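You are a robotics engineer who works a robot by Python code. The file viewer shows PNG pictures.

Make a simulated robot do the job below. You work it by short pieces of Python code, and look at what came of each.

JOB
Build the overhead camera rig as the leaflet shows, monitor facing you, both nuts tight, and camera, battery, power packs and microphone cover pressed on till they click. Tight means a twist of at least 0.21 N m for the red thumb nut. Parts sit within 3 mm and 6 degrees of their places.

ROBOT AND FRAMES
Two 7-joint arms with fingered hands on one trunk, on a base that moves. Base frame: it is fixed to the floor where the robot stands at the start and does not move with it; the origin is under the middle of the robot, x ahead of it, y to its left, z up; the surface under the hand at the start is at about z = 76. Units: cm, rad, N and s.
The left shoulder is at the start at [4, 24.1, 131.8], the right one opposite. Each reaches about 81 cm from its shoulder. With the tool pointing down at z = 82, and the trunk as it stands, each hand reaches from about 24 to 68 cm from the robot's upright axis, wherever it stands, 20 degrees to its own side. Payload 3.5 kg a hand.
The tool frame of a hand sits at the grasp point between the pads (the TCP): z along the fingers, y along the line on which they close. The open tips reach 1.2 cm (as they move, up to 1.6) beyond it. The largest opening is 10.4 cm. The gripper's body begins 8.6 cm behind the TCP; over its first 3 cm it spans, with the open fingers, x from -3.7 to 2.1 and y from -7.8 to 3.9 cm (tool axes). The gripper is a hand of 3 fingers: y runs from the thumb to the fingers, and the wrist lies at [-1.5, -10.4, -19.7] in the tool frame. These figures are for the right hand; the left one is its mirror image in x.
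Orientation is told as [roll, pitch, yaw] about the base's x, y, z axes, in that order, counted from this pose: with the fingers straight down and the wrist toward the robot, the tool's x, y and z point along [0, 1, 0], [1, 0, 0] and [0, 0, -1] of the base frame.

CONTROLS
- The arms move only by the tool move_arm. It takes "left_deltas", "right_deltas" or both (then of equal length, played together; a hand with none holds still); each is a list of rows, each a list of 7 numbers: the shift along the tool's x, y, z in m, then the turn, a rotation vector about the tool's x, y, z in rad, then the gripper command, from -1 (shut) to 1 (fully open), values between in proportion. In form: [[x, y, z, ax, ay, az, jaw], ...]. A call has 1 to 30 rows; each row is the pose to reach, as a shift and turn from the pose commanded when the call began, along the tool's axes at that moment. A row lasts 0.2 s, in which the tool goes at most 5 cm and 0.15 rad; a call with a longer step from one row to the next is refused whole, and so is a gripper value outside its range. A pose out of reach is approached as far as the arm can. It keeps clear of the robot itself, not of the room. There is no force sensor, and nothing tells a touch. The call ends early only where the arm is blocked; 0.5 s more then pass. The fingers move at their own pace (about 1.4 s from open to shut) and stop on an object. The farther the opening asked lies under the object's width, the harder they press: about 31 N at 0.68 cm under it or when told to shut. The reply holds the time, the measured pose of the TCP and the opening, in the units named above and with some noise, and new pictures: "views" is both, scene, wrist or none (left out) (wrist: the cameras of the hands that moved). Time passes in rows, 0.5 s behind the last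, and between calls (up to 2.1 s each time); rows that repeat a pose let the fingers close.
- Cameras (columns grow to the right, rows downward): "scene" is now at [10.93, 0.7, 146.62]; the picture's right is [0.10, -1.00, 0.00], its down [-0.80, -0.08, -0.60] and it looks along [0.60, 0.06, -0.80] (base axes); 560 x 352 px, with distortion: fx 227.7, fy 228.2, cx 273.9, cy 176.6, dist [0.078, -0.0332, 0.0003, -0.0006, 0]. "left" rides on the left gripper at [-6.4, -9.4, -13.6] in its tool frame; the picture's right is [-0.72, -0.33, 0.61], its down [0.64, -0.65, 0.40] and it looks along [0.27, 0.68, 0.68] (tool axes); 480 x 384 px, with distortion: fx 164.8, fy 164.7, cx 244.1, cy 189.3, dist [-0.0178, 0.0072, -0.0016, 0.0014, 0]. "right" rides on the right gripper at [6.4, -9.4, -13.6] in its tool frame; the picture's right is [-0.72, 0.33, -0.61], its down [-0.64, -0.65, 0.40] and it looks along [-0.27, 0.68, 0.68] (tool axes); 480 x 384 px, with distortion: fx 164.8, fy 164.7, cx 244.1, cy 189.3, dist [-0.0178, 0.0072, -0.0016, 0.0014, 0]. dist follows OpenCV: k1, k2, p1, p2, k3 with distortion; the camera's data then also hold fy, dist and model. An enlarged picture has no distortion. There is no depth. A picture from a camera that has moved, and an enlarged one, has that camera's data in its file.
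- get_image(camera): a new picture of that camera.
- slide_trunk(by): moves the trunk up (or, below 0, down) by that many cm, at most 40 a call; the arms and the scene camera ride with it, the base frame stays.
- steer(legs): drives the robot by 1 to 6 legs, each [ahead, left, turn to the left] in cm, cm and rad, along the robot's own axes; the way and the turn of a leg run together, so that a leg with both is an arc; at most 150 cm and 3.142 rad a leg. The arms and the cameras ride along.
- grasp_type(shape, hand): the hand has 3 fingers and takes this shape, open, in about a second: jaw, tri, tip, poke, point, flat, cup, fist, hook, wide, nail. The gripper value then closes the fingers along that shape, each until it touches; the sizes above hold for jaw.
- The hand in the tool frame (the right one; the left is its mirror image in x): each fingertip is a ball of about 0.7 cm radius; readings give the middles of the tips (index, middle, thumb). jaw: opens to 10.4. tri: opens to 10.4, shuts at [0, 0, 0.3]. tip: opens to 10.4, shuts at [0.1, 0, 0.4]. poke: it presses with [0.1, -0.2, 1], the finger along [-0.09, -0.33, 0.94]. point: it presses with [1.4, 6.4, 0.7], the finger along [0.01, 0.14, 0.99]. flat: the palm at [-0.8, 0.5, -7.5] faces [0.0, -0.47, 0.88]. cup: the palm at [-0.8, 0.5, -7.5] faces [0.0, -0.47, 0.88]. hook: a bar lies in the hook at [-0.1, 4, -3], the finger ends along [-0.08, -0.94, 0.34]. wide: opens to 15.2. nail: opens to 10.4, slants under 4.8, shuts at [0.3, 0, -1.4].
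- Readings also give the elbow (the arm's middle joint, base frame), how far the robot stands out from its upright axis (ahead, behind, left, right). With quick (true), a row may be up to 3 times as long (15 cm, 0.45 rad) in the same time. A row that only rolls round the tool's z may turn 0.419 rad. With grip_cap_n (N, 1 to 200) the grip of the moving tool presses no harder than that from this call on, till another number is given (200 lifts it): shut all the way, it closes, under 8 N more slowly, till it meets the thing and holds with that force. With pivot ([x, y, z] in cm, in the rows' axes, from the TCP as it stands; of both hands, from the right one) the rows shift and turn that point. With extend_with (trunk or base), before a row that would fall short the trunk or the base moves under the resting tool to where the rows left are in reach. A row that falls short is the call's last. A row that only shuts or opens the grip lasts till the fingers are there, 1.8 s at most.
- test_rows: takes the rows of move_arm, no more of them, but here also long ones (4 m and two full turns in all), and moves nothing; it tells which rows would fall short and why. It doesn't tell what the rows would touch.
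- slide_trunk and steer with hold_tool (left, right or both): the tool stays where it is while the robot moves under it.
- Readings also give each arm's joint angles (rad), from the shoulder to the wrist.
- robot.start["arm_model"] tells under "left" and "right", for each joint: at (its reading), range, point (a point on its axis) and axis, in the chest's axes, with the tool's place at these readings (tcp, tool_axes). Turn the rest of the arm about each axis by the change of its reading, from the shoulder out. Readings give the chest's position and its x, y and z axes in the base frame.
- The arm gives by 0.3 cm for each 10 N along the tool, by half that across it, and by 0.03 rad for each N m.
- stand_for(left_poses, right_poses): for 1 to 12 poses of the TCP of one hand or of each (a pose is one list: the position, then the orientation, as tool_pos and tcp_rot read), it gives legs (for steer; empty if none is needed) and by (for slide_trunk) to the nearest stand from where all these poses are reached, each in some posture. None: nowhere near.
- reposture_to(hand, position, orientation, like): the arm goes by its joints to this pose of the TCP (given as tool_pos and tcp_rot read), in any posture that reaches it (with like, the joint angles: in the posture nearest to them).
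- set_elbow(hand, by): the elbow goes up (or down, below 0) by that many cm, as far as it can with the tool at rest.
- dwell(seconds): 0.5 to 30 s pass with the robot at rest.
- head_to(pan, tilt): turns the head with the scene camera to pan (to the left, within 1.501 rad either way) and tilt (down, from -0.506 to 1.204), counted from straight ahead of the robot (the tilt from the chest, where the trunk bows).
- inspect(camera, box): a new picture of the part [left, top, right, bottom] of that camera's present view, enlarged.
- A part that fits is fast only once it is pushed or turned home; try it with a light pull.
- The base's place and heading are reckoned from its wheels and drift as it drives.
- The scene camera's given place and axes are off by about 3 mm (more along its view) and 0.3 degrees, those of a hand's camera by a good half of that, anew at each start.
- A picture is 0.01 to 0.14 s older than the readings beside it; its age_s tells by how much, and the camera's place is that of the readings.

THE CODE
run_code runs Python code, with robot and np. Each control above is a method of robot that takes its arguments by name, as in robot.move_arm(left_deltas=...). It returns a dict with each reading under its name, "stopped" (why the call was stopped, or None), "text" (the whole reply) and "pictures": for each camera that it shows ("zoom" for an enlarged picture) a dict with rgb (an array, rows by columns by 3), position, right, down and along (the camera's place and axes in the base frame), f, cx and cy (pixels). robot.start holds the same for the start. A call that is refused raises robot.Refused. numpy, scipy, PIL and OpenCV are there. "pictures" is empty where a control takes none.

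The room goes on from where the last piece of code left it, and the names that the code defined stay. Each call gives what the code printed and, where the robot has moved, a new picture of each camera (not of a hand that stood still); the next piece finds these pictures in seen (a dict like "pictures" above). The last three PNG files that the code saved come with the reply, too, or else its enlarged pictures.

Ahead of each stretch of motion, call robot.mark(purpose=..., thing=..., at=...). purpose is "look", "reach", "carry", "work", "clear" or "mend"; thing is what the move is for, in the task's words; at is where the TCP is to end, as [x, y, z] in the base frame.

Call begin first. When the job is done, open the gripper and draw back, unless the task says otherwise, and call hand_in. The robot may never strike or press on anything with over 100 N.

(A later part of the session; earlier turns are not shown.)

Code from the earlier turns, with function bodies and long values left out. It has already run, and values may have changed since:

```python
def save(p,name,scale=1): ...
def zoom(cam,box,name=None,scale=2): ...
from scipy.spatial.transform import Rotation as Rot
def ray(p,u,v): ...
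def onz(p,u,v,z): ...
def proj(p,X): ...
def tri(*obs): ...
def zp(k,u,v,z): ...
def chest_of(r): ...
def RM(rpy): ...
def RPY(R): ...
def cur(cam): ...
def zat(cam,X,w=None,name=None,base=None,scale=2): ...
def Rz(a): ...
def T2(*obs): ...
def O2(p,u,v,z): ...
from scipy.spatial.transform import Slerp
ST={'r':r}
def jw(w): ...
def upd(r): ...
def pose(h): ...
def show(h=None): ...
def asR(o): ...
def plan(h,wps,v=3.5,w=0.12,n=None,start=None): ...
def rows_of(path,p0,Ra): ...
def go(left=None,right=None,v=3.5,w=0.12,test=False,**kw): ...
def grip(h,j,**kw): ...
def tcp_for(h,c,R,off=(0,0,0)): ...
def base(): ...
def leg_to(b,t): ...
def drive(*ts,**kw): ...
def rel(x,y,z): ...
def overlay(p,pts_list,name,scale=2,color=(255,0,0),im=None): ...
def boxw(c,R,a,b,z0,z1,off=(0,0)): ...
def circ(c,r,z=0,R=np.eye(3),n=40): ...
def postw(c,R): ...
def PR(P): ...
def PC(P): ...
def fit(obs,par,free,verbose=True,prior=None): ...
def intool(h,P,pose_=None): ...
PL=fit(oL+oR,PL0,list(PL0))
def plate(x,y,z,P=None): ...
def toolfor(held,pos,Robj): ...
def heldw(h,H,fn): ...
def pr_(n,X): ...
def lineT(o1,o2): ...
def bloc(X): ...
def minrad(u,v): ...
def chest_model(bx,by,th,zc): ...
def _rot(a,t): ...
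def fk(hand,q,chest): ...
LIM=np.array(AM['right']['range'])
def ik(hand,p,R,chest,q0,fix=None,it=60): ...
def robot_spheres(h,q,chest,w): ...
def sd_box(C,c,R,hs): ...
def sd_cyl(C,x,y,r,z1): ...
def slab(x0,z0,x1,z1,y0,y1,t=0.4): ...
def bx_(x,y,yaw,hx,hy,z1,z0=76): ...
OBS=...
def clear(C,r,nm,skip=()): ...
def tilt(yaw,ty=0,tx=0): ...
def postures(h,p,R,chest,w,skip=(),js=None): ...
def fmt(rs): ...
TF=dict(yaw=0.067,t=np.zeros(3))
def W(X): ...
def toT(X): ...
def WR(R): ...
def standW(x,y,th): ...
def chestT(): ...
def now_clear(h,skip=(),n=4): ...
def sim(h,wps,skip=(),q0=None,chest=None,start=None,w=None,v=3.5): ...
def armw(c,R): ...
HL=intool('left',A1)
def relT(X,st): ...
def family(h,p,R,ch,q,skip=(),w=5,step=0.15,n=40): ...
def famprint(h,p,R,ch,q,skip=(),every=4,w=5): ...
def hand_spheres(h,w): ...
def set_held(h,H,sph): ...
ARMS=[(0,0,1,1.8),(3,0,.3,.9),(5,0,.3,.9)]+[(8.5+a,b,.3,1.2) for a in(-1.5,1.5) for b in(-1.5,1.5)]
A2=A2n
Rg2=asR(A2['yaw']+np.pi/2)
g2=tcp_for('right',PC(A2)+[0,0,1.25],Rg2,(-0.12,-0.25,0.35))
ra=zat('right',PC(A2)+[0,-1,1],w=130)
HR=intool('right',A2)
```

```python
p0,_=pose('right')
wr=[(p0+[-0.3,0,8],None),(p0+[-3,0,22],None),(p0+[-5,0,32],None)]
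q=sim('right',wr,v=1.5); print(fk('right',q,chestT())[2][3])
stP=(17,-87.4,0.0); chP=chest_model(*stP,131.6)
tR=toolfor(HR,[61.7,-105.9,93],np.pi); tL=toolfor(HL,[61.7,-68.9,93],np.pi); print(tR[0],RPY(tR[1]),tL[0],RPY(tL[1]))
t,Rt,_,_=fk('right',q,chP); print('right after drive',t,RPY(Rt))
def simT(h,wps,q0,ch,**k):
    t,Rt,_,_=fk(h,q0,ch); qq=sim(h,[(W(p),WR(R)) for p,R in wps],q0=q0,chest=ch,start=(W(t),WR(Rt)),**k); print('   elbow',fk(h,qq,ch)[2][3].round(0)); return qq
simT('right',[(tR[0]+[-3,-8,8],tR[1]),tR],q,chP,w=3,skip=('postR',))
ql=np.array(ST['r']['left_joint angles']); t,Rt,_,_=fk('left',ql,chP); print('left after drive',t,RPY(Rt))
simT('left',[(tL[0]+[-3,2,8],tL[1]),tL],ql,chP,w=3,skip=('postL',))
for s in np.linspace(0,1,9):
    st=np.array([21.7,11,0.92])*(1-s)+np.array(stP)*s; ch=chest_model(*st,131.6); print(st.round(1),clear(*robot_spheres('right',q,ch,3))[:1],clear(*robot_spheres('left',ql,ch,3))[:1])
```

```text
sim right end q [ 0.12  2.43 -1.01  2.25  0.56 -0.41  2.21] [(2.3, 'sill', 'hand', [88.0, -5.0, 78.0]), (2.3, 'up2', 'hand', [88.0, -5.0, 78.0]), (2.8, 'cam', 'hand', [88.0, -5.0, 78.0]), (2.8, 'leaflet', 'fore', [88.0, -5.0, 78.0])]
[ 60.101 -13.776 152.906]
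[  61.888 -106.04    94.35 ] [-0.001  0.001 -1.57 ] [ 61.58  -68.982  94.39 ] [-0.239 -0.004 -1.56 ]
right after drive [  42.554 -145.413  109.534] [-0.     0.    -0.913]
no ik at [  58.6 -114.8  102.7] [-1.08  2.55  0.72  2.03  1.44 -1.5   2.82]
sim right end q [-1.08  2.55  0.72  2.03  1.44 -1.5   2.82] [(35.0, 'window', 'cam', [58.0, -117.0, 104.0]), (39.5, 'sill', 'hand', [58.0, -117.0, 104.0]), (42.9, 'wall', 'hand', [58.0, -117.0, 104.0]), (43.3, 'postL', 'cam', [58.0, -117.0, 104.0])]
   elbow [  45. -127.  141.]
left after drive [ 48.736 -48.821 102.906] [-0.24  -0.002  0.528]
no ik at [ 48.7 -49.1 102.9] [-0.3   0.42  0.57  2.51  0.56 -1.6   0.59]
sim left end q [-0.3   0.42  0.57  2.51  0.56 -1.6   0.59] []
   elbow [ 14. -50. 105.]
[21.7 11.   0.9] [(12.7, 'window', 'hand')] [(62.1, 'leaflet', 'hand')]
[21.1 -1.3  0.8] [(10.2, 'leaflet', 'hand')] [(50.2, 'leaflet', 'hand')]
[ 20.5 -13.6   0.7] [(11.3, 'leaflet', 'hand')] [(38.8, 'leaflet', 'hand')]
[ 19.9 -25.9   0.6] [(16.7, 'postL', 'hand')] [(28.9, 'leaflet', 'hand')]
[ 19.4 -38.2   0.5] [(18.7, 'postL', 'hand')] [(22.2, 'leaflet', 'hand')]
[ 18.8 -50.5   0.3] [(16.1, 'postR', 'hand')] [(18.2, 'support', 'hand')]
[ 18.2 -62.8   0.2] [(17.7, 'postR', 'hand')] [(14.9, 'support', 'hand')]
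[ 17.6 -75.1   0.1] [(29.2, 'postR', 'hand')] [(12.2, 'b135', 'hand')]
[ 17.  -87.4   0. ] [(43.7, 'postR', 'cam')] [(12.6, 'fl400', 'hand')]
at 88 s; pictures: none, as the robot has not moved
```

```python
robot.mark(purpose='carry',thing='second lamp arm',at=(p0+[-4,0,32]).tolist())
go(right=[(p0+[-0.2,0,7.6],None)],v=2.5); show('right')
r=upd(robot.set_elbow(hand='right',by=-10.5)); show('right'); now_clear('right')
q=sim('right',[(p0+[-2,0,22],None),(p0+[-4,0,32],None)],v=1.5)
```

```text
right at [88.72, 0.59, 85.12] [-0.001, 0.001, 0.072] w 2.4 err [ 0.17 -0.01 -0.03]
right [88.72, 0.59, 85.12] [-0.001, 0.001, 0.072] w 2.4 q [0.047, 1.545, -0.984, 1.627, 0.218, -0.59, 2.108] el [69.41, -14.43, 128.19]
t 89.5 base [21.34, 11.27, 0.985] chest [22.31, 12.92, 131.63] out [36.2, 24.0, 45.2, 67.9]
right [88.7, 0.57, 85.11] [-0.001, 0.001, 0.072] w 2.39 q [-0.634, 1.037, 0.237, 1.625, 0.398, -0.771, 1.251] el [61.39, -19.37, 118.63]
t 91.8 base [21.34, 11.27, 0.985] chest [22.3, 12.83, 131.56] out [36.2, 24.0, 45.2, 67.9]
right clear [(2.3, 'up2', 'hand'), (3.0, 'sill', 'hand'), (3.1, 'leaflet', 'fore'), (5.1, 'b150', 'hand')] q [-0.634, 1.037, 0.237, 1.625, 0.398, -0.771, 1.251]
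sim right end q [-1.06  0.98  1.25  2.21  0.87 -1.4   0.97] [(2.3, 'up2', 'hand', [88.0, -5.0, 85.0]), (3.4, 'leaflet', 'fore', [88.0, -5.0, 85.0]), (3.9, 'leaflet', 'wrist', [88.0, -5.0, 86.0]), (3.9, 'sill', 'hand', [88.0, -5.0, 85.0])]
at 92 s; pictures: scene, right
```

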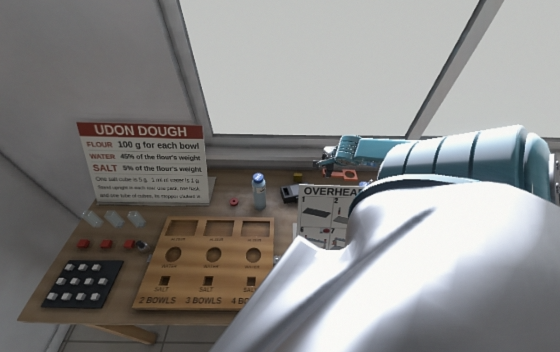

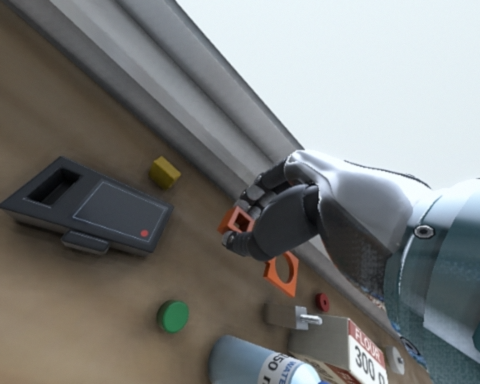

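```python
hd=base()[2]
wr=[(p0+[-1.5,0,22],None),(p0+[-5,2,31],None),(rel(45,-36,108),hd-0.95)]
wl=[(rel(45,24,104),tilt(hd-0.5,-0.24))]
q=sim('right',wr); 
t=go(left=wl,right=wr,test=True)
if 'every row is in reach' in t['text']:
    go(left=wl,right=wr); show()
    q=np.array(ST['r']['right_joint angles']); ql=np.array(ST['r']['left_joint angles'])
    for s in np.linspace(0,1,12):
        st=np.array([21.7,11,0.92])*(1-s)+np.array(stP)*s; ch=chest_model(*st,131.6); print(st.round(1),clear(*robot_spheres('right',q,ch,3))[:1],clear(*robot_spheres('left',ql,ch,3))[:1])
```

```text
sim right end q [-1.13  2.11  0.96  2.08  1.02 -1.51  2.05] [(2.3, 'up2', 'hand', [88.0, -5.0, 86.0]), (3.8, 'leaflet', 'fore', [88.0, -5.0, 86.0]), (4.2, 'sill', 'hand', [88.0, -5.0, 86.0]), (4.7, 'b150', 'hand', [88.0, -5.0, 92.0])]
18 rows: every row is in reach
left fingertips at the last pose, as now bent (base frame): [[28.0, 62.1, 103.8], [27.1, 63.5, 103.4], [24.4, 60.8, 103.8]]
right fingertips at the last pose, as now bent (base frame): [[77.9, 29.4, 107.8], [78.0, 27.7, 107.9], [74.2, 28.7, 107.9]]
left at [26.2, 62.12, 104.1] [-0.243, -0.005, 0.485] w 2.08 err [-0.02  0.08  0.1 ]
right at [76.21, 28.58, 108.12] [0.003, -0.001, 0.032] w 2.31 err [-0.01 -0.28  0.12]
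left [26.2, 62.12, 104.1] [-0.243, -0.005, 0.485] w 2.08 q [0.405, 0.578, -0.082, 1.941, 1.012, -1.541, -0.009] el [-4.09, 46.01, 108.62]
right [76.21, 28.58, 108.12] [0.003, -0.001, 0.032] w 2.31 q [-0.934, 2.201, 0.7, 2.084, 1.079, -1.377, 2.131] el [72.46, 2.65, 140.69]
t 95.9 base [21.34, 11.27, 0.985] chest [22.29, 12.77, 131.81] out [51.3, 24.0, 47.4, 55.0]
[21.7 11.   0.9] [(9.7, 'leaflet', 'hand')] [(49.9, 'udon', 'hand')]
[21.3  2.1  0.8] [(7.2, 'leaflet', 'hand')] [(41.5, 'leaflet', 'hand')]
[20.8 -6.9  0.8] [(6.6, 'leaflet', 'hand')] [(31.8, 'leaflet', 'hand')]
[ 20.4 -15.8   0.7] [(5.7, 'leaflet', 'hand')] [(23.0, 'leaflet', 'hand')]
[ 20.  -24.8   0.6] [(5.7, 'leaflet', 'hand')] [(16.9, 'leaflet', 'hand')]
[ 19.6 -33.7   0.5] [(10.9, 'leaflet', 'hand')] [(14.7, 'leaflet', 'hand')]
[ 19.1 -42.7   0.4] [(15.3, 'postL', 'hand')] [(11.9, 'leaflet', 'hand')]
[ 18.7 -51.6   0.3] [(16.0, 'postL', 'hand')] [(9.5, 'leaflet', 'hand')]
[ 18.3 -60.6   0.3] [(18.3, 'postR', 'hand')] [(7.2, 'leaflet', 'hand')]
[ 17.9 -69.5   0.2] [(14.3, 'postR', 'hand')] [(6.3, 'leaflet', 'hand')]
[ 17.4 -78.5   0.1] [(14.9, 'postR', 'hand')] [(12.6, 'fl400', 'hand')]
[ 17.  -87.4   0. ] [(21.1, 'postR', 'hand')] [(10.2, 'postL', 'hand')]
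at 96 s; pictures: scene, right, left
```

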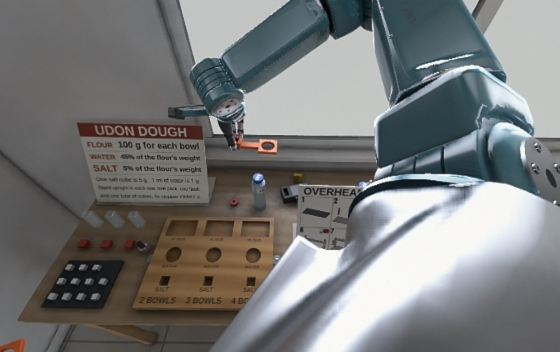

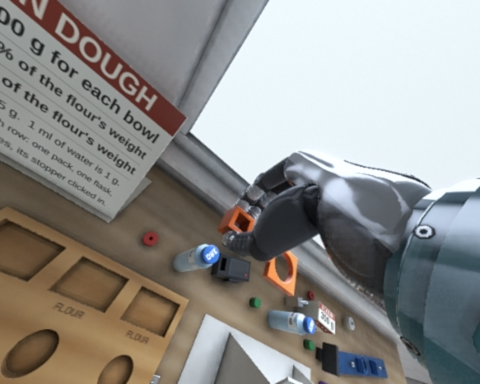

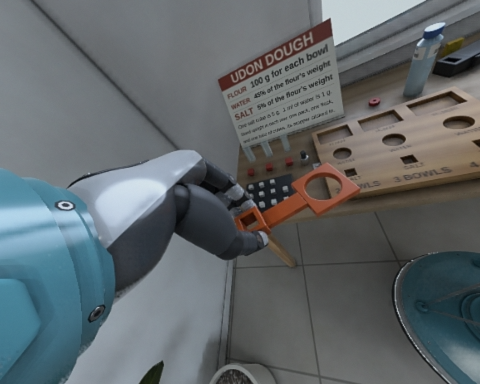

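```python
robot.mark(purpose='carry',thing='both lamp arms',at=W([61.7,-105.9,94]).tolist())
r=drive(standW(16,-87.4,0.0))
r=upd(robot.head_to(pan=0.0,tilt=0.9)); show()
pp={}
pp['l']=zoom('left',[240,100,480,292],'z1.png'); pp['r']=zoom('right',[0,150,290,382],'z2.png'); pp['s']=zoom('scene',[190,190,370,302],'z3.png')
```

```text
left [64.99, -57.52, 104.03] [-0.243, -0.004, -0.439] w 2.08 q [0.407, 0.578, -0.084, 1.941, 1.011, -1.543, -0.005] el [34.12, -42.73, 108.91]
right [68.61, -117.34, 108.09] [0.0, -0.001, -0.888] w 2.3 q [-0.934, 2.201, 0.7, 2.084, 1.075, -1.375, 2.131] el [45.71, -130.24, 140.48]
t 101.2 base [20.98, -84.3, 0.063] chest [23.41, -83.88, 131.82] out [51.3, 24.0, 47.4, 54.9]
left [64.9, -57.52, 104.14] [-0.241, -0.004, -0.439] w 2.08 q [0.407, 0.578, -0.084, 1.941, 1.011, -1.543, -0.005] el [34.22, -42.99, 108.65]
right [68.44, -117.49, 108.1] [0.004, -0.002, -0.889] w 2.34 q [-0.934, 2.201, 0.7, 2.084, 1.075, -1.377, 2.131] el [45.67, -130.22, 140.56]
t 102.8 base [20.96, -84.33, 0.063] chest [23.34, -83.99, 131.93] out [51.3, 24.0, 47.4, 55.0]
at 103 s; pictures: scene, right, left, z1.png, z2.png, z3.png
```

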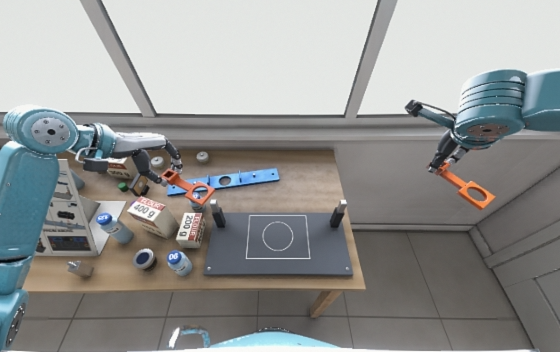

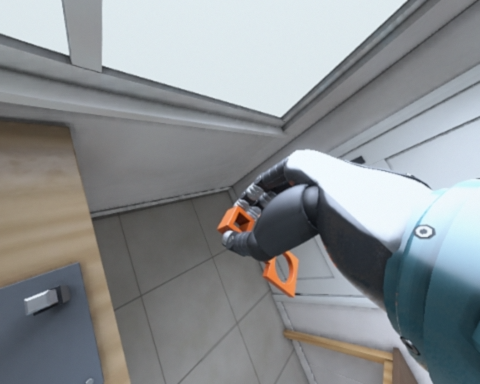

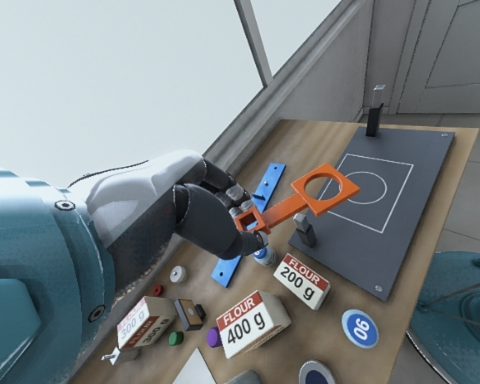

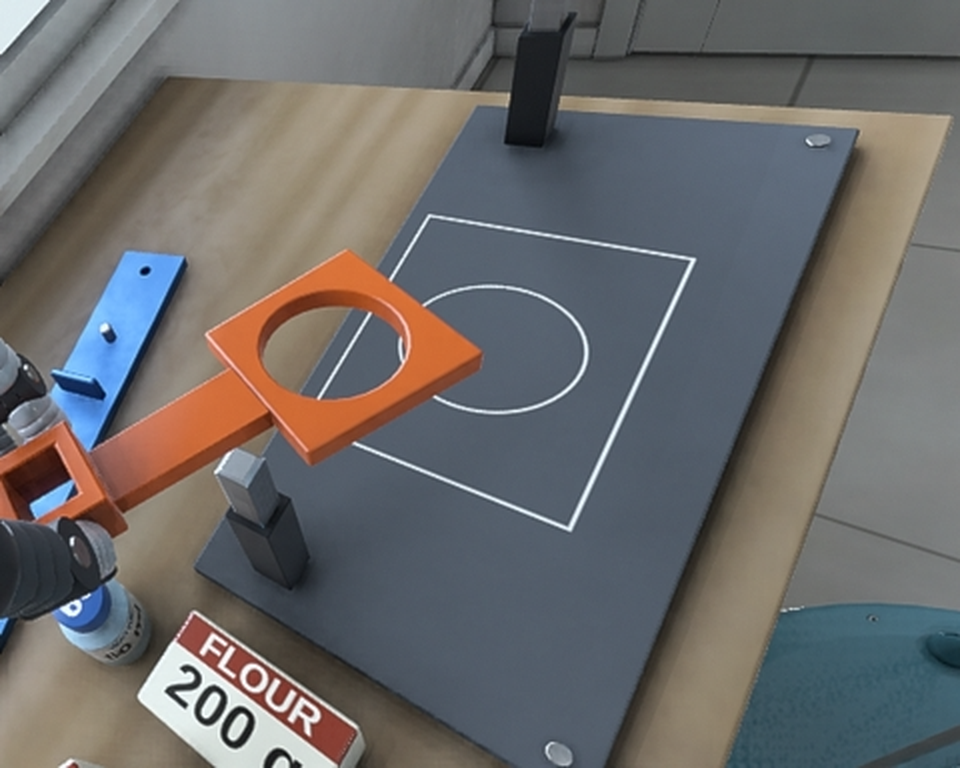

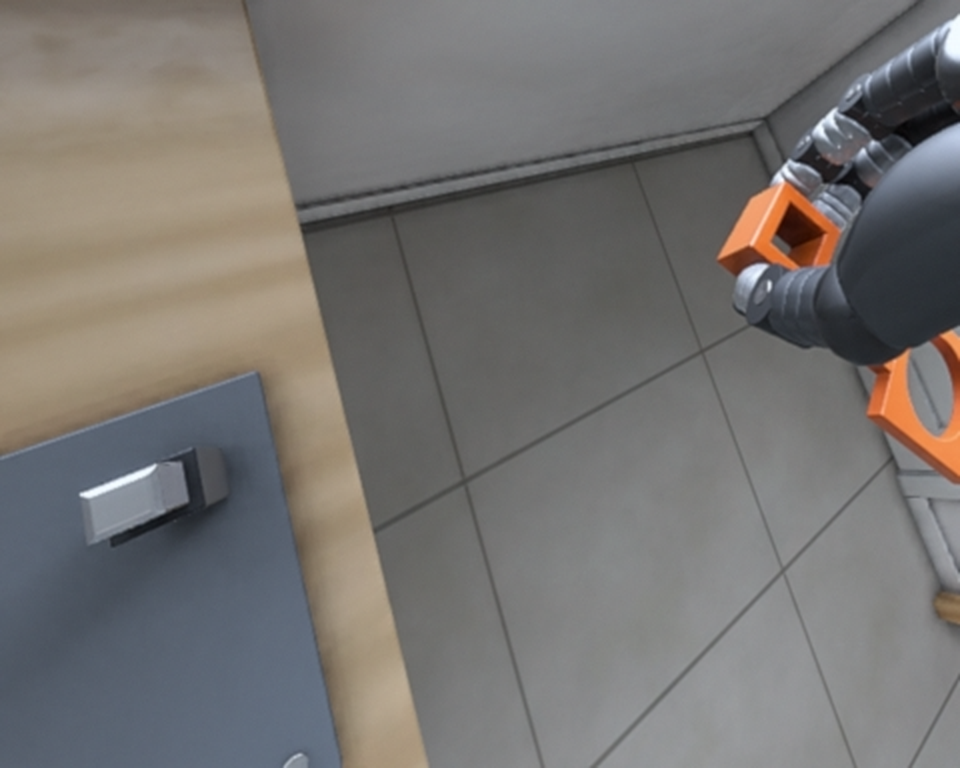

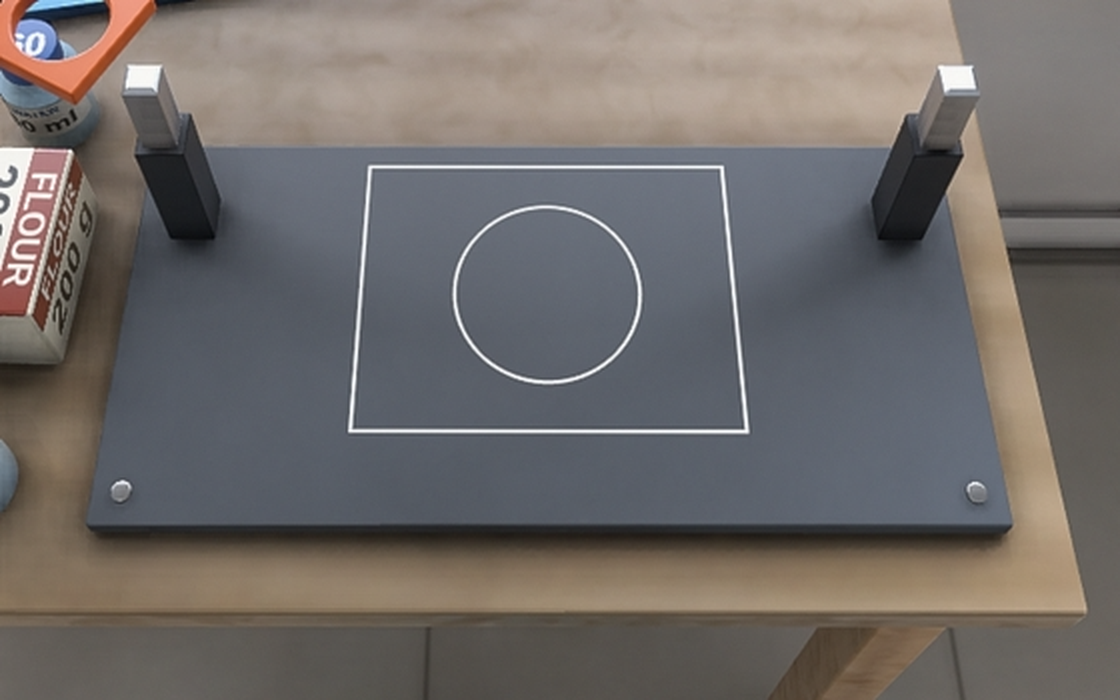

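```python
def reg_plate(obs,free=('x','y','yaw')):
    global PL
    PL=fit(obs,PL,list(free)); TF['yaw']=PL['yaw']; TF['t']=np.r_[(PC(PL)-Rz(PL['yaw'])@np.array([61.7,-87.4,0]))[:2],0]; return PL
l_,s_=pp['l'],pp['s']
fit([(s_,'xb,w,0',370,167),(s_,'xb,-w,0',723,167),(s_,'xf,w,0',350,431),(s_,'xf,-w,0',748,432)],PL,['x','y','yaw'])
reg_plate([(l_,'xb,-w,0',429.5,215.5),(l_,'xf,-w,0',694,259.5),(l_,'xf,w,0',571,528),(l_,'xB,W,0',194,567)])
bT=toT([*base()[:2],0]); print(bT)
ch=chestT()
for z in(100,87.6):
    print(z); famprint('right',[61.9,-106,z],tilt(-np.pi/2),ch,[0.2,0.6,0,1.5,-1,-1,2],skip=('postR',),every=3)
print('current family'); famprint('right',toT(pose('right')[0]),Rz(-TF['yaw'])@pose('right')[1],ch,ST['r']['right_joint angles'])
tR=toolfor(HR,plate(0,-PL['D'],14.8),PL['yaw']+np.pi)
go(right=[(tR[0]+[0,0,6],tR[1]),tR,(tR[0]+[0,0,-6],None)],test=True);
```

```text
{'x': 67.276, 'y': -82.695, 'z': 77.2, 'yaw': 0.058, 'D': 18.52, 'b': 0.787, 'ph': 2.771, 'xb': 3.135, 'xf': -11.131, 'w': 9.518, 'xB': 4.369, 'W': 21.455} sd {'x': 0.016, 'y': 0.016, 'yaw': 0.001} 
 res cm [[0.1, 0.04], [-0.11, 0.07], [0.1, -0.03], [-0.1, -0.04]]
{'x': 67.42, 'y': -83.036, 'z': 77.2, 'yaw': 0.063, 'D': 18.52, 'b': 0.787, 'ph': 2.771, 'xb': 3.135, 'xf': -11.131, 'w': 9.518, 'xB': 4.369, 'W': 21.455} sd {'x': 0.013, 'y': 0.017, 'yaw': 0.001} 
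 res cm [[-0.01, -0.0], [-0.0, -0.02], [0.0, 0.05], [0.01, -0.03]]
[ 15.25  -85.789   0.   ]
100
87.6
   q [ 0.52 -0.01 -0.49  1.3  -0.41 -1.98  1.88] elbow [  35. -108.  106.] [(23.8, 'postL', 'wrist'), (28.6, 'sill', 'cam')]
   q [ 0.46 -0.17 -0.26  1.3  -0.7  -1.88  1.71] elbow [  34. -104.  106.] [(23.7, 'postL', 'wrist'), (28.6, 'sill', 'cam')]
   q [ 0.43 -0.35 -0.02  1.3  -0.97 -1.74  1.58] elbow [ 33. -99. 106.] [(23.7, 'postL', 'wrist'), (28.6, 'sill', 'cam')]
current family
   q [-0.69  2.53  0.27  2.09  1.21 -1.01  2.32] elbow [  39. -126.  149.] [(19.8, 'postR', 'hand'), (36.0, 'window', 'hand')]
   q [-0.87  2.25  0.6   2.09  1.1  -1.31  2.17] elbow [  37. -132.  142.] [(19.8, 'postR', 'hand'), (36.0, 'window', 'hand')]
11 rows: right hand would fall short: row 4, 5, 6, 7, 8, 9, 10, 11 (row 4: joint 1, 2 at its end (1 is at the shoulder); short by 2.7 cm and 0.087 rad; another posture of the arm reaches the last pose; with extend_with the robot looks for a place from which the rows are in reach)
right fingertips at the last pose, as now bent (base frame): [[69.5, -103.3, 87.0], [67.8, -103.4, 87.1], [68.8, -99.6, 87.1]]
at 103 s; pictures: scene
```

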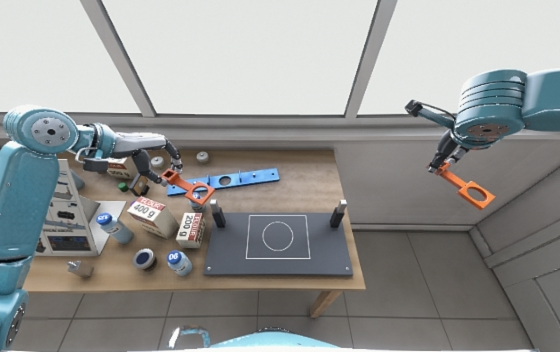

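```python
rng=np.random.default_rng(0)
def allsol(h,p,R,ch,n=60):
    S=[]
    for _ in range(n):
        q=ik(h,np.array(p,float),R,ch,rng.uniform(LIM[:,0],LIM[:,1]),it=80)
        if q is not None and all(np.abs(q-s).max()>0.35 for s in S): S.append(q)
    return sorted(S,key=lambda q:-margin(q))
def margin(q): return float(np.minimum(q-LIM[:,0],LIM[:,1]-q).min())
for zc in(132,140,146):
    ch=chest_model(15.25,-85.8,0,zc)
    for z in(98,87.6):
        print(zc,z,[(q.round(1).tolist(),int(fk('right',q,ch)[2][3][2]),round(margin(q),2)) for q in allsol('right',[61.9,-106,z],tilt(-np.pi/2),ch,40)[:4]])
```

```text
132 98 [([1.8, 0.2, -2.3, 1.5, -1.6, 1.5, -0.3], 134, 0.26), ([1.6, 0.3, -2.0, 1.5, 1.3, -1.7, 2.8], 129, 0.21), ([0.5, -0.4, -0.1, 1.5, -1.1, -2.0, 1.3], 108, 0.02), ([1.3, 0.4, -1.6, 1.5, -2.1, 2.0, -0.5], 123, 0.02)]
132 87.6 [([1.4, 0.2, -2.1, 1.3, -1.9, 1.6, -0.4], 123, 0.44), ([1.4, 0.2, -2.1, 1.3, 1.2, -1.6, 2.8], 123, 0.24), ([1.1, 0.3, -1.6, 1.3, -2.4, 1.8, -0.5], 116, 0.18), ([0.9, 0.3, -1.3, 1.3, 0.5, -1.9, 2.5], 113, 0.08)]
140 98 [([1.5, 0.2, -2.2, 1.3, -1.8, 1.5, -0.4], 134, 0.39), ([1.6, 0.1, -2.4, 1.3, 1.5, -1.4, 2.8], 137, 0.17), ([0.5, -0.4, 0.0, 1.3, -1.0, -1.7, 1.5], 115, 0.02), ([0.5, -0.4, 0.0, 1.3, 2.1, 1.7, -1.6], 115, 0.02)]
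140 87.6 [([1.1, 0.1, -1.9, 0.8, -2.1, 1.5, -0.5], 124, 0.51), ([1.1, 0.1, -2.0, 0.8, 1.1, -1.4, 2.6], 124, 0.39), ([0.6, -0.1, -0.5, 0.8, -0.4, -1.6, 2.0], 115, 0.31), ([1.2, 0.0, -2.3, 0.8, -1.8, 1.3, -0.5], 127, 0.24)]
146 98 [([1.1, 0.2, -1.8, 1.0, -2.2, 1.6, -0.5], 131, 0.39), ([1.3, 0.1, -2.3, 1.0, 1.4, -1.4, 2.7], 136, 0.27), ([0.5, -0.1, -0.3, 1.0, -0.6, -1.8, 1.8], 121, 0.25), ([0.9, 0.2, -1.4, 1.0, 0.6, -1.8, 2.4], 127, 0.24)]
146 87.6 []
at 103 s; pictures: none, as the robot has not moved
```

```python
r=upd(robot.slide_trunk(by=8.6)); show()
ch=chestT(); pH=np.array([60.5,-107,99.5]); RH=tilt(-1.35)
q=ik('right',pH,RH,ch,[0.5,0,-0.4,1.3,-0.4,-1.8,1.8],fix=(2,-0.3),it=100); print(q)
try:
    r=upd(robot.reposture_to(hand='right',position=W(pH).tolist(),orientation=RPY(WR(RH)).tolist(),like=q.tolist())); show('right')
except robot.Refused as e: print('refused',e)
```

```text
left [64.99, -57.64, 112.68] [-0.243, -0.004, -0.439] w 2.08 q [0.454, 0.749, -0.279, 1.892, 1.121, -1.361, 0.075] el [33.22, -39.18, 121.14]
right [68.57, -117.49, 116.55] [0.002, -0.002, -0.889] w 2.34 q [-0.862, 2.342, 0.518, 2.033, 1.152, -1.22, 2.183] el [45.61, -127.5, 152.5]
t 104.5 base [20.97, -84.33, 0.063] chest [22.1, -84.21, 140.49] out [51.3, 24.0, 51.6, 52.5]
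[ 0.358 -0.11  -0.3    1.542 -0.683 -1.884  1.446]
refused it found no way there; nothing moved
at 104 s; pictures: scene, right, left
```

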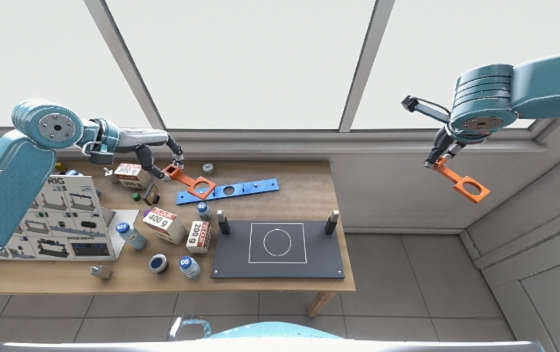

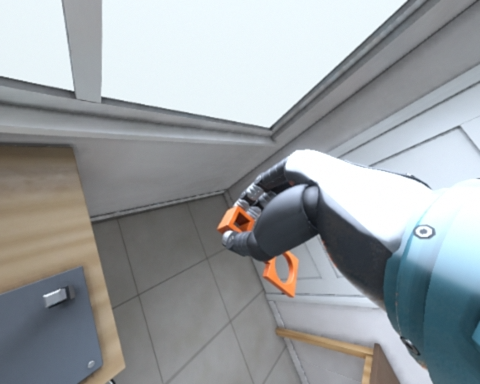

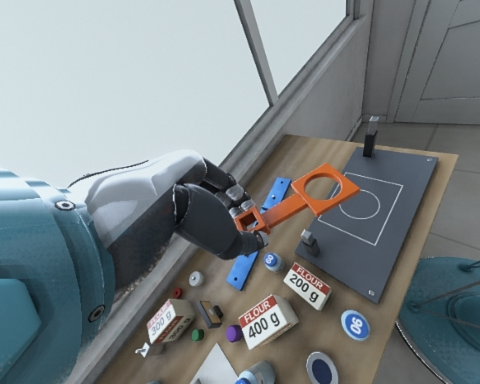

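```python
def jpath(h,q0,q1,ch):
    T=np.array([fk(h,q0+(q1-q0)*s,ch)[0] for s in np.linspace(0,1,21)]); a,b=T[0],T[-1]; d=b-a
    t=np.clip((T-a)@d/(d@d+1e-9),0,1); dev=np.linalg.norm(T-a-np.outer(t,d),axis=1).max(); sink=min(a[2],b[2])-T[:,2].min()
    cl=min(clear(*robot_spheres(h,q0+(q1-q0)*s,ch,3))[0] for s in np.linspace(0,1,11))
    tl=max(np.arccos(np.clip(-fk(h,q0+(q1-q0)*s,ch)[1][2,2],-1,1)) for s in np.linspace(0,1,11))
    return round(dev,1),round(sink,1),cl,round(tl,2)
q0=np.array(ST['r']['right_joint angles']); print(jpath('right',q0,q,ch))
for y in(-107,-115,-122,-130):
  for x in(60,66):
    for yaw in(-1.2,):
      for j3 in(-0.3,0.3):
        q1=ik('right',np.array([x,y,100.]),tilt(yaw),ch,[0.3,0.3,0,1.3,-0.2,-1.6,1.6],fix=(2,j3),it=100)
        if q1 is not None: print(x,y,yaw,q1.round(2),jpath('right',q0,q1,ch))
```

```text
(np.float64(31.9), np.float64(5.7), (6.1, 'postR', 'hand'), np.float64(0.3))
60 -107 -1.2 [ 0.3  -0.1  -0.3   1.65 -0.68 -1.83  1.3 ] (np.float64(30.2), np.float64(5.5), (6.6, 'postR', 'hand'), np.float64(0.26))
66 -107 -1.2 [ 0.5  -0.09 -0.3   1.36 -0.59 -1.76  1.37] (np.float64(32.8), np.float64(6.3), (6.7, 'postR', 'hand'), np.float64(0.31))
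60 -115 -1.2 [ 0.3   0.17 -0.3   1.73 -0.42 -1.84  1.32] (np.float64(28.4), np.float64(2.3), (9.6, 'postR', 'hand'), np.float64(0.24))
66 -115 -1.2 [ 0.48  0.13 -0.3   1.44 -0.4  -1.74  1.34] (np.float64(31.3), np.float64(3.3), (9.7, 'postR', 'hand'), np.float64(0.29))
66 -115 -1.2 [ 0.48 -0.35  0.3   1.44 -0.97 -1.41  0.94] (np.float64(34.6), np.float64(3.1), (9.7, 'postR', 'hand'), np.float64(0.53))
60 -122 -1.2 [ 0.3   0.41 -0.3   1.73 -0.18 -1.79  1.38] (np.float64(27.0), np.float64(0.6), (14.6, 'postR', 'hand'), np.float64(0.23))
60 -122 -1.2 [ 0.3  -0.21  0.3   1.73 -0.77 -1.48  0.79] (np.float64(29.9), np.float64(0.6), (14.6, 'postR', 'hand'), np.float64(0.43))
66 -122 -1.2 [ 0.48  0.32 -0.3   1.45 -0.22 -1.69  1.33] (np.float64(30.8), np.float64(1.4), (14.7, 'postR', 'hand'), np.float64(0.28))
66 -122 -1.2 [ 0.48 -0.16  0.3   1.45 -0.78 -1.43  0.88] (np.float64(34.6), np.float64(1.3), (14.7, 'postR', 'hand'), np.float64(0.51))
60 -130 -1.2 [ 0.3   0.64 -0.3   1.66  0.05 -1.65  1.42] (np.float64(24.0), np.float64(0.0), (21.4, 'postR', 'hand'), np.float64(0.22))
60 -130 -1.2 [ 0.3   0.06  0.3   1.66 -0.51 -1.51  0.81] (np.float64(28.4), np.float64(0.0), (21.4, 'postR', 'hand'), np.float64(0.4))
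66 -130 -1.2 [ 0.5   0.51 -0.3   1.37 -0.04 -1.57  1.31] (np.float64(29.3), np.float64(0.3), (21.5, 'postR', 'hand'), np.float64(0.29))
66 -130 -1.2 [ 0.5   0.06  0.3   1.37 -0.58 -1.42  0.85] (np.float64(34.4), np.float64(0.2), (21.5, 'postR', 'hand'), np.float64(0.49))
at 104 s; pictures: none, as the robot has not moved
```

```python
def follow(h,q,ch,wps,n=14):
    p0,R0_=fk(h,q,ch)[:2]; mm=9
    for p1,R1 in wps:
        sl=Slerp([0,1],Rot.from_matrix(np.array([R0_,R1])))
        for s in np.linspace(0,1,n)[1:]:
            q=ik(h,p0+(np.array(p1)-p0)*s,sl(s).as_matrix(),ch,q)
            if q is None: return None,0
            mm=min(mm,margin(q))
        p0,R0_=np.array(p1,float),R1
    return q,mm
res=[]
for y in(-130,-138,-146):
  for x in(48,56):
   for z in(100,108):
    for j2 in(0.7,1.0,1.25):
        q1=ik('right',np.array([x,y,z*1.]),tilt(-1.1),ch,[0.0,j2,0.1,1.8,0.3,-1.4,1.5],fix=(1,j2),it=100)
        if q1 is None: continue
        d=jpath('right',q0,q1,ch)
        if d[0]<18.5:
            qe,mm=follow('right',q1,ch,[([61.9,-106,97],tilt(-1.5)),([61.9,-106,87.6],tilt(-np.pi/2))])
            print(x,y,z,q1.round(2),d[:2],None if qe is None else qe.round(2),round(mm,2))
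```

```text
48 -130 100 [-0.24  0.7  -0.    2.12  0.04 -1.63  1.38] (np.float64(14.6), np.float64(0.0)) [ 0.56 -0.09 -0.46  0.83 -0.43 -1.64  2.03] 0.04
48 -130 100 [-0.18  1.   -0.24  2.12  0.21 -1.59  1.7 ] (np.float64(14.1), np.float64(0.0)) None 0
48 -130 100 [ 0.1   1.25 -0.68  2.12  0.35 -1.51  1.98] (np.float64(15.6), np.float64(0.0)) None 0
48 -130 108 [-0.15  0.7   0.13  2.29  0.13 -1.88  1.24] (np.float64(11.9), np.float64(0.0)) None 0
48 -130 108 [-0.18  1.   -0.01  2.29  0.33 -1.81  1.56] (np.float64(10.5), np.float64(0.0)) None 0
48 -130 108 [-0.12  1.25 -0.2   2.29  0.48 -1.7   1.81] (np.float64(10.1), np.float64(0.0)) None 0
56 -130 108 [ 0.18  0.7  -0.08  2.01  0.12 -1.85  1.23] (np.float64(16.5), np.float64(0.0)) None 0
56 -130 108 [ 0.29  1.   -0.39  2.01  0.38 -1.77  1.56] (np.float64(15.8), np.float64(0.0)) None 0
56 -130 108 [ 0.81  1.25 -1.1   2.01  0.62 -1.6   1.87] (np.float64(17.6), np.float64(0.0)) [ 0.8   0.12 -1.24  0.83  0.37 -1.65  2.37] 0.04
48 -138 100 [-0.29  0.7   0.24  1.97  0.14 -1.45  1.18] (np.float64(13.1), np.float64(0.0)) [ 0.55 -0.12 -0.4   0.83 -0.49 -1.62  2.  ] 0.07
48 -138 100 [-0.36  1.    0.06  1.97  0.29 -1.38  1.5 ] (np.float64(11.1), np.float64(0.0)) None 0
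48 -138 100 [-0.34  1.25 -0.15  1.97  0.39 -1.29  1.76] (np.float64(10.3), np.float64(0.0)) None 0
48 -138 108 [-0.21  0.7   0.39  2.13  0.22 -1.7   1.03] (np.float64(10.7), np.float64(0.0)) None 0
48 -138 108 [-0.38  1.    0.31  2.13  0.41 -1.6   1.36] (np.float64(7.8), np.float64(0.0)) None 0
48 -138 108 [-0.56  1.25  0.31  2.13  0.53 -1.47  1.61] (np.float64(5.3), np.float64(0.0)) None 0
56 -138 100 [ 0.06  0.7   0.03  1.71  0.12 -1.46  1.15] (np.float64(18.4), np.float64(0.0)) [ 0.55 -0.11 -0.42  0.83 -0.47 -1.63  2.01] 0.07
56 -138 100 [ 0.12  1.   -0.31  1.71  0.34 -1.39  1.47] (np.float64(16.9), np.float64(0.0)) None 0
56 -138 100 [ 0.56  1.25 -1.01  1.71  0.53 -1.25  1.78] (np.float64(18.4), np.float64(0.0)) [ 0.75  0.1  -1.13  0.83  0.26 -1.66  2.32] 0.03
56 -138 108 [ 0.13  0.7   0.15  1.86  0.15 -1.69  1.01] (np.float64(14.7), np.float64(0.0)) [ 0.55 -0.11 -0.41  0.83 -0.48 -1.62  2.  ] 0.05
56 -138 108 [ 0.12  1.   -0.08  1.86  0.39 -1.61  1.32] (np.float64(12.7), np.float64(0.0)) None 0
56 -138 108 [ 0.27  1.25 -0.44  1.86  0.57 -1.48  1.57] (np.float64(12.3), np.float64(0.0)) None 0
48 -146 100 [-0.25  0.7   0.41  1.74  0.24 -1.3   0.94] (np.float64(14.9), np.float64(0.0)) [ 0.54 -0.15 -0.33  0.83 -0.56 -1.61  1.97] 0.1
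48 -146 100 [-0.4   1.    0.23  1.74  0.39 -1.2   1.28] (np.float64(11.3), np.float64(0.0)) [ 0.58 -0.05 -0.58  0.83 -0.3  -1.66  2.08] 0.02
48 -146 100 [-0.49  1.25  0.08  1.74  0.49 -1.08  1.55] (np.float64(9.1), np.float64(0.0)) None 0
48 -146 108 [-0.17  0.7   0.56  1.9   0.28 -1.56  0.8 ] (np.float64(13.2), np.float64(0.0)) [ 0.54 -0.14 -0.34  0.83 -0.55 -1.61  1.98] 0.07
48 -146 108 [-0.43  1.    0.48  1.9   0.49 -1.42  1.15] (np.float64(8.8), np.float64(0.0)) None 0
48 -146 108 [-0.75  1.25  0.54  1.9   0.62 -1.26  1.41] (np.float64(5.0), np.float64(0.0)) None 0
56 -146 100 [ 0.1   1.   -0.15  1.48  0.4  -1.21  1.24] (np.float64(16.8), np.float64(0.0)) [ 0.6  -0.03 -0.63  0.83 -0.25 -1.66  2.1 ] 0.02
56 -146 100 [ 0.36  1.25 -0.71  1.48  0.58 -1.07  1.53] (np.float64(16.3), np.float64(0.0)) None 0
56 -146 108 [ 0.18  0.7   0.32  1.64  0.17 -1.54  0.78] (np.float64(16.8), np.float64(0.0)) [ 0.53 -0.16 -0.31  0.83 -0.59 -1.6   1.96] 0.1
56 -146 108 [ 0.08  1.    0.08  1.64  0.43 -1.44  1.1 ] (np.float64(13.2), np.float64(0.0)) None 0
56 -146 108 [ 0.12  1.25 -0.2   1.64  0.62 -1.31  1.34] (np.float64(11.5), np.float64(0.0)) None 0
at 104 s; pictures: none, as the robot has not moved
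```

```python
pH=np.array([50,-132,101.]); RH=tilt(-1.1)
q1=ik('right',pH,RH,ch,[0,0.6,0.1,2,0,-1.6,1.3],fix=(1,0.6),it=100); print(q1,jpath('right',q0,q1,ch))
robot.mark(purpose='carry',thing='second lamp arm',at=W([61.7,-105.9,94]).tolist())
r=upd(robot.reposture_to(hand='right',position=W(pH).tolist(),orientation=RPY(WR(RH)).tolist(),like=q1.tolist())); show('right')
tR=toolfor(HR,plate(0,-PL['D'],14.9),PL['yaw']+np.pi); tL=toolfor(HL,plate(0,PL['D'],14.9),PL['yaw']+np.pi)
wr=[(tR[0]+[-1,-5,4],tR[1]),tR]; wl=[(tL[0]+[0,1,6],tL[1]),tL]
sim('right',wr,skip=('postR',)); sim('left',wl,skip=('postL',))
t=go(left=wl+[(tL[0]+[0,0,-6],None)],right=wr+[(tR[0]+[0,0,-6],None)],test=True)
```

```text
[-0.16   0.6    0.1    2.053  0.014 -1.624  1.193] (np.float64(15.2), np.float64(0.0), (26.4, 'postR', 'hand'), np.float64(0.15))
right [58.38, -128.27, 101.04] [-0.001, 0.005, -1.038] w 2.19 q [-0.168, 0.63, 0.091, 2.054, 0.04, -1.623, 1.22] el [25.07, -125.96, 116.05]
t 108.3 base [20.96, -84.33, 0.063] chest [22.07, -84.21, 140.46] out [51.3, 24.0, 51.6, 52.3]
sim right end q [ 0.51 -0.08 -0.41  1.13 -0.49 -1.84  1.88] [(27.3, 'postL', 'wrist', [62.0, -106.0, 93.0]), (29.8, 'window', 'cam', [62.0, -106.0, 93.0]), (31.9, 'sill', 'cam', [62.0, -106.0, 93.0]), (32.4, 'sill', 'hand', [62.0, -107.0, 94.0])]
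sim left end q [ 0.83  0.26 -0.68  0.65  1.34 -1.45 -1.45] [(7.1, 'b90', 'hand', [62.0, -69.0, 93.0]), (8.4, 'fl200', 'hand', [62.0, -69.0, 93.0]), (10.4, 'b60', 'hand', [62.0, -69.0, 93.0]), (12.3, 'fl400', 'hand', [62.0, -69.0, 93.0])]
15 rows: left hand would fall short: row 14, 15 (row 14: the arm is stretched; short by 1.9 cm and 0.0 rad; the last pose is in reach with the trunk moved by -10.0 cm; with extend_with the robot looks for a place from which the rows are in reach)
left fingertips at the last pose, as now bent (base frame): [[65.8, -66.2, 87.2], [67.3, -66.1, 86.9], [66.0, -62.4, 87.2]]
right fingertips at the last pose, as now bent (base frame): [[69.6, -103.4, 86.9], [68.0, -103.5, 87.0], [68.8, -99.7, 87.0]]
at 108 s; pictures: scene, right
```

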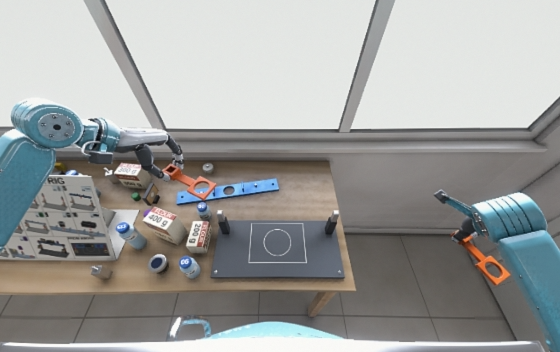

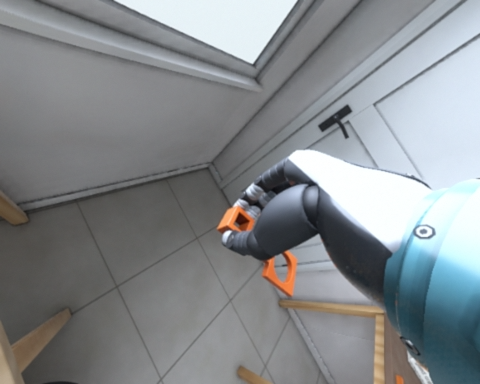

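```python
r=drive(standW(17.6,-85.5,-0.15))
wr=[(tR[0]+[-1,-5,4],tR[1]),tR]; wl=[(tL[0]+[0,1,6],tL[1]),tL]
t=go(left=wl+[(tL[0]+[0,0,-6.3],None)],right=wr+[(tR[0]+[0,0,-6.3],None)],test=True)
if 'every row is in reach' in t['text']:
    go(left=wl,right=wr); show()
    lp=zat('left',plate(0,PL['D'],14),w=110); overlay(lp,heldw('left',HL,armw)+postw(plate(0,PL['D'],0),PL['yaw']),'z3.png'); save(lp,'z1.png',2)
    rp=zat('right',plate(0,-PL['D'],14),w=110,name='z2.png')
```

```text
left [70.75, -63.96, 112.65] [-0.241, -0.004, -0.587] w 2.04 q [0.456, 0.749, -0.278, 1.894, 1.121, -1.363, 0.077] el [42.3, -41.19, 120.77]
right [53.79, -132.8, 100.98] [0.001, 0.001, -1.189] w 2.19 q [-0.168, 0.63, 0.091, 2.054, 0.04, -1.623, 1.222] el [20.94, -125.76, 115.9]
t 109.7 base [23.45, -83.71, -0.084] chest [24.48, -83.74, 140.42] out [51.3, 24.0, 51.6, 52.3]
15 rows: every row is in reach
left fingertips at the last pose, as now bent (base frame): [[65.7, -66.1, 86.9], [67.3, -66.0, 86.6], [65.9, -62.4, 86.9]]
right fingertips at the last pose, as now bent (base frame): [[69.3, -103.4, 86.8], [67.7, -103.5, 86.9], [68.6, -99.7, 86.9]]
left at [66.09, -64.69, 93.54] [-0.24, 0.0, -1.497] w 2.04 err [-0.06 -0.05  0.05]
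right at [68.75, -101.75, 93.62] [0.005, 0.002, -1.504] w 2.15 err [-0.02 -0.1   0.17]
left [66.09, -64.69, 93.54] [-0.24, 0.0, -1.497] w 2.04 q [0.527, 0.534, -0.55, 1.166, 1.384, -1.421, -1.213] el [44.75, -47.41, 118.53]
right [68.75, -101.75, 93.62] [0.005, 0.002, -1.504] w 2.15 q [0.593, -0.063, -0.723, 1.079, -0.257, -1.852, 1.991] el [42.7, -105.6, 116.29]
t 112.7 base [23.46, -83.71, -0.084] chest [24.46, -83.72, 140.44] out [53.0, 24.0, 45.4, 30.1]
at 113 s; pictures: scene, right, left, z3.png, z1.png, z2.png
```

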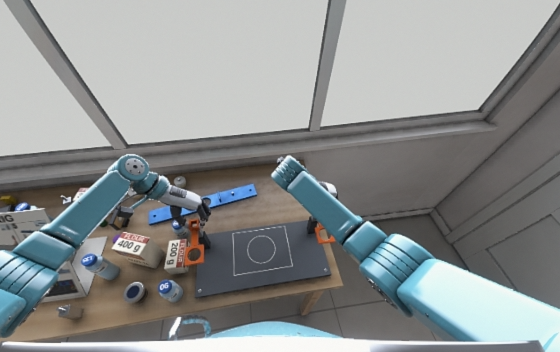

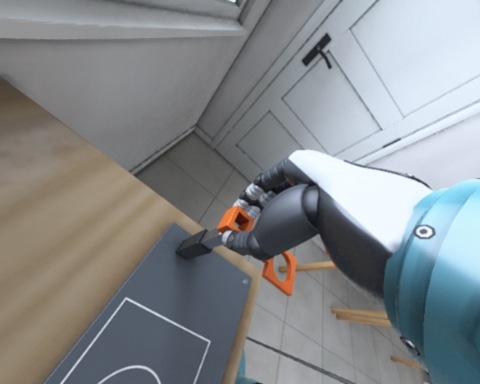

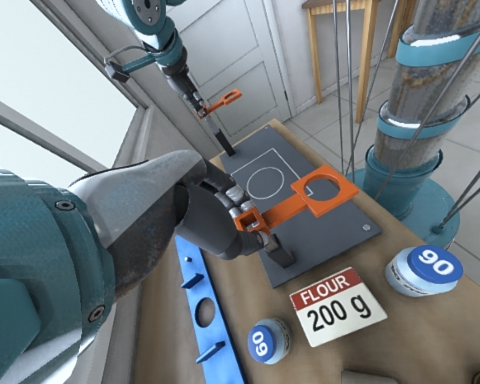

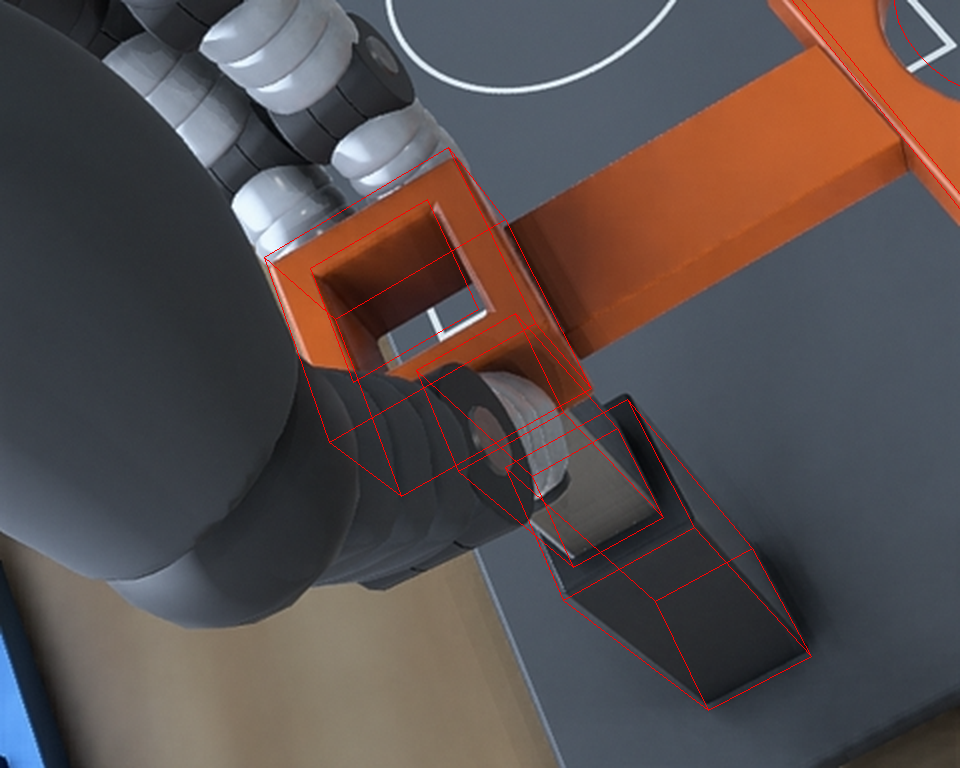

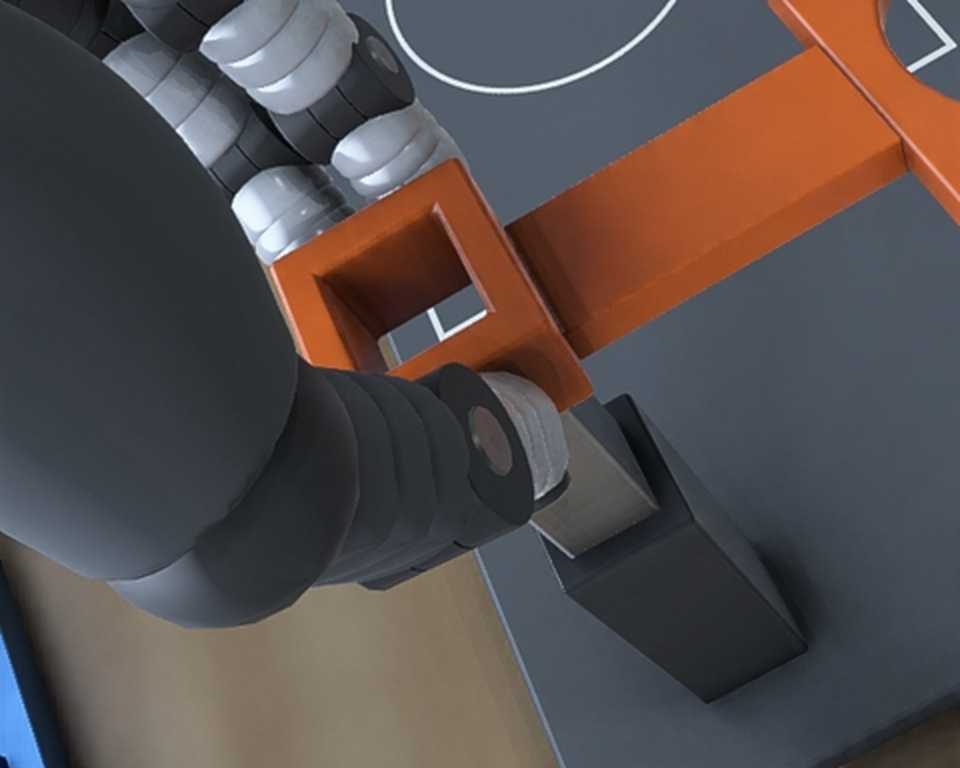

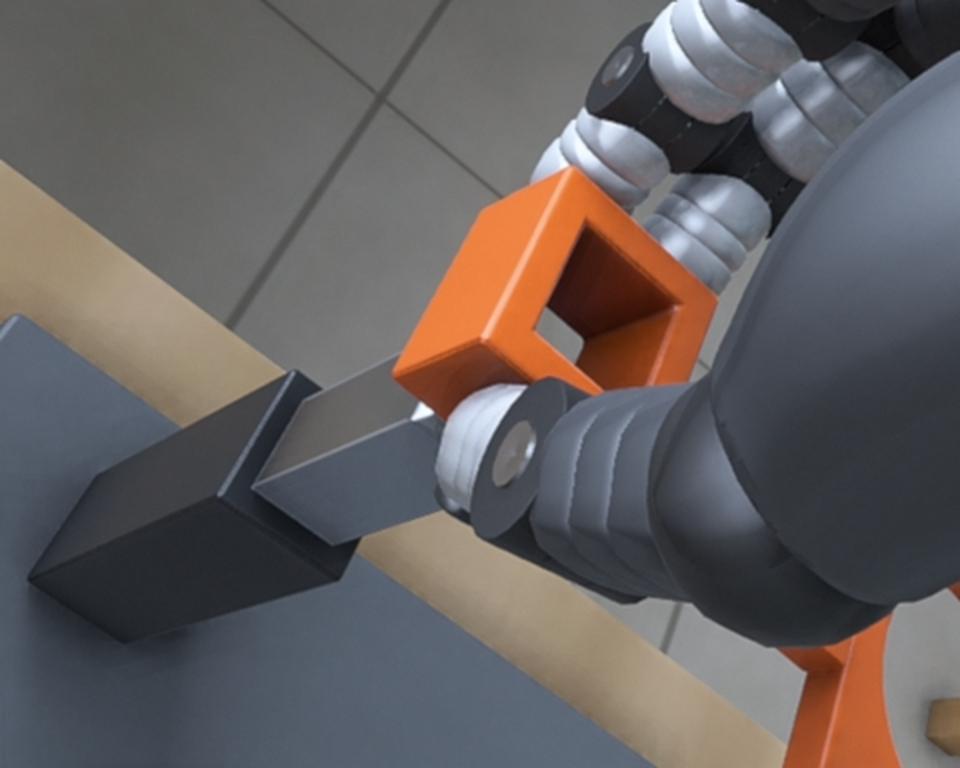

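```python
x1=zat('left',plate(-2,-PL['D'],13),name='z1.png'); x2=zat('scene',plate(-3,PL['D'],13),name='z2.png'); x3=zoom('right',[205,195,335,299],'z3.png')
```

```text
at 113 s; pictures: z1.png, z2.png, z3.png
```

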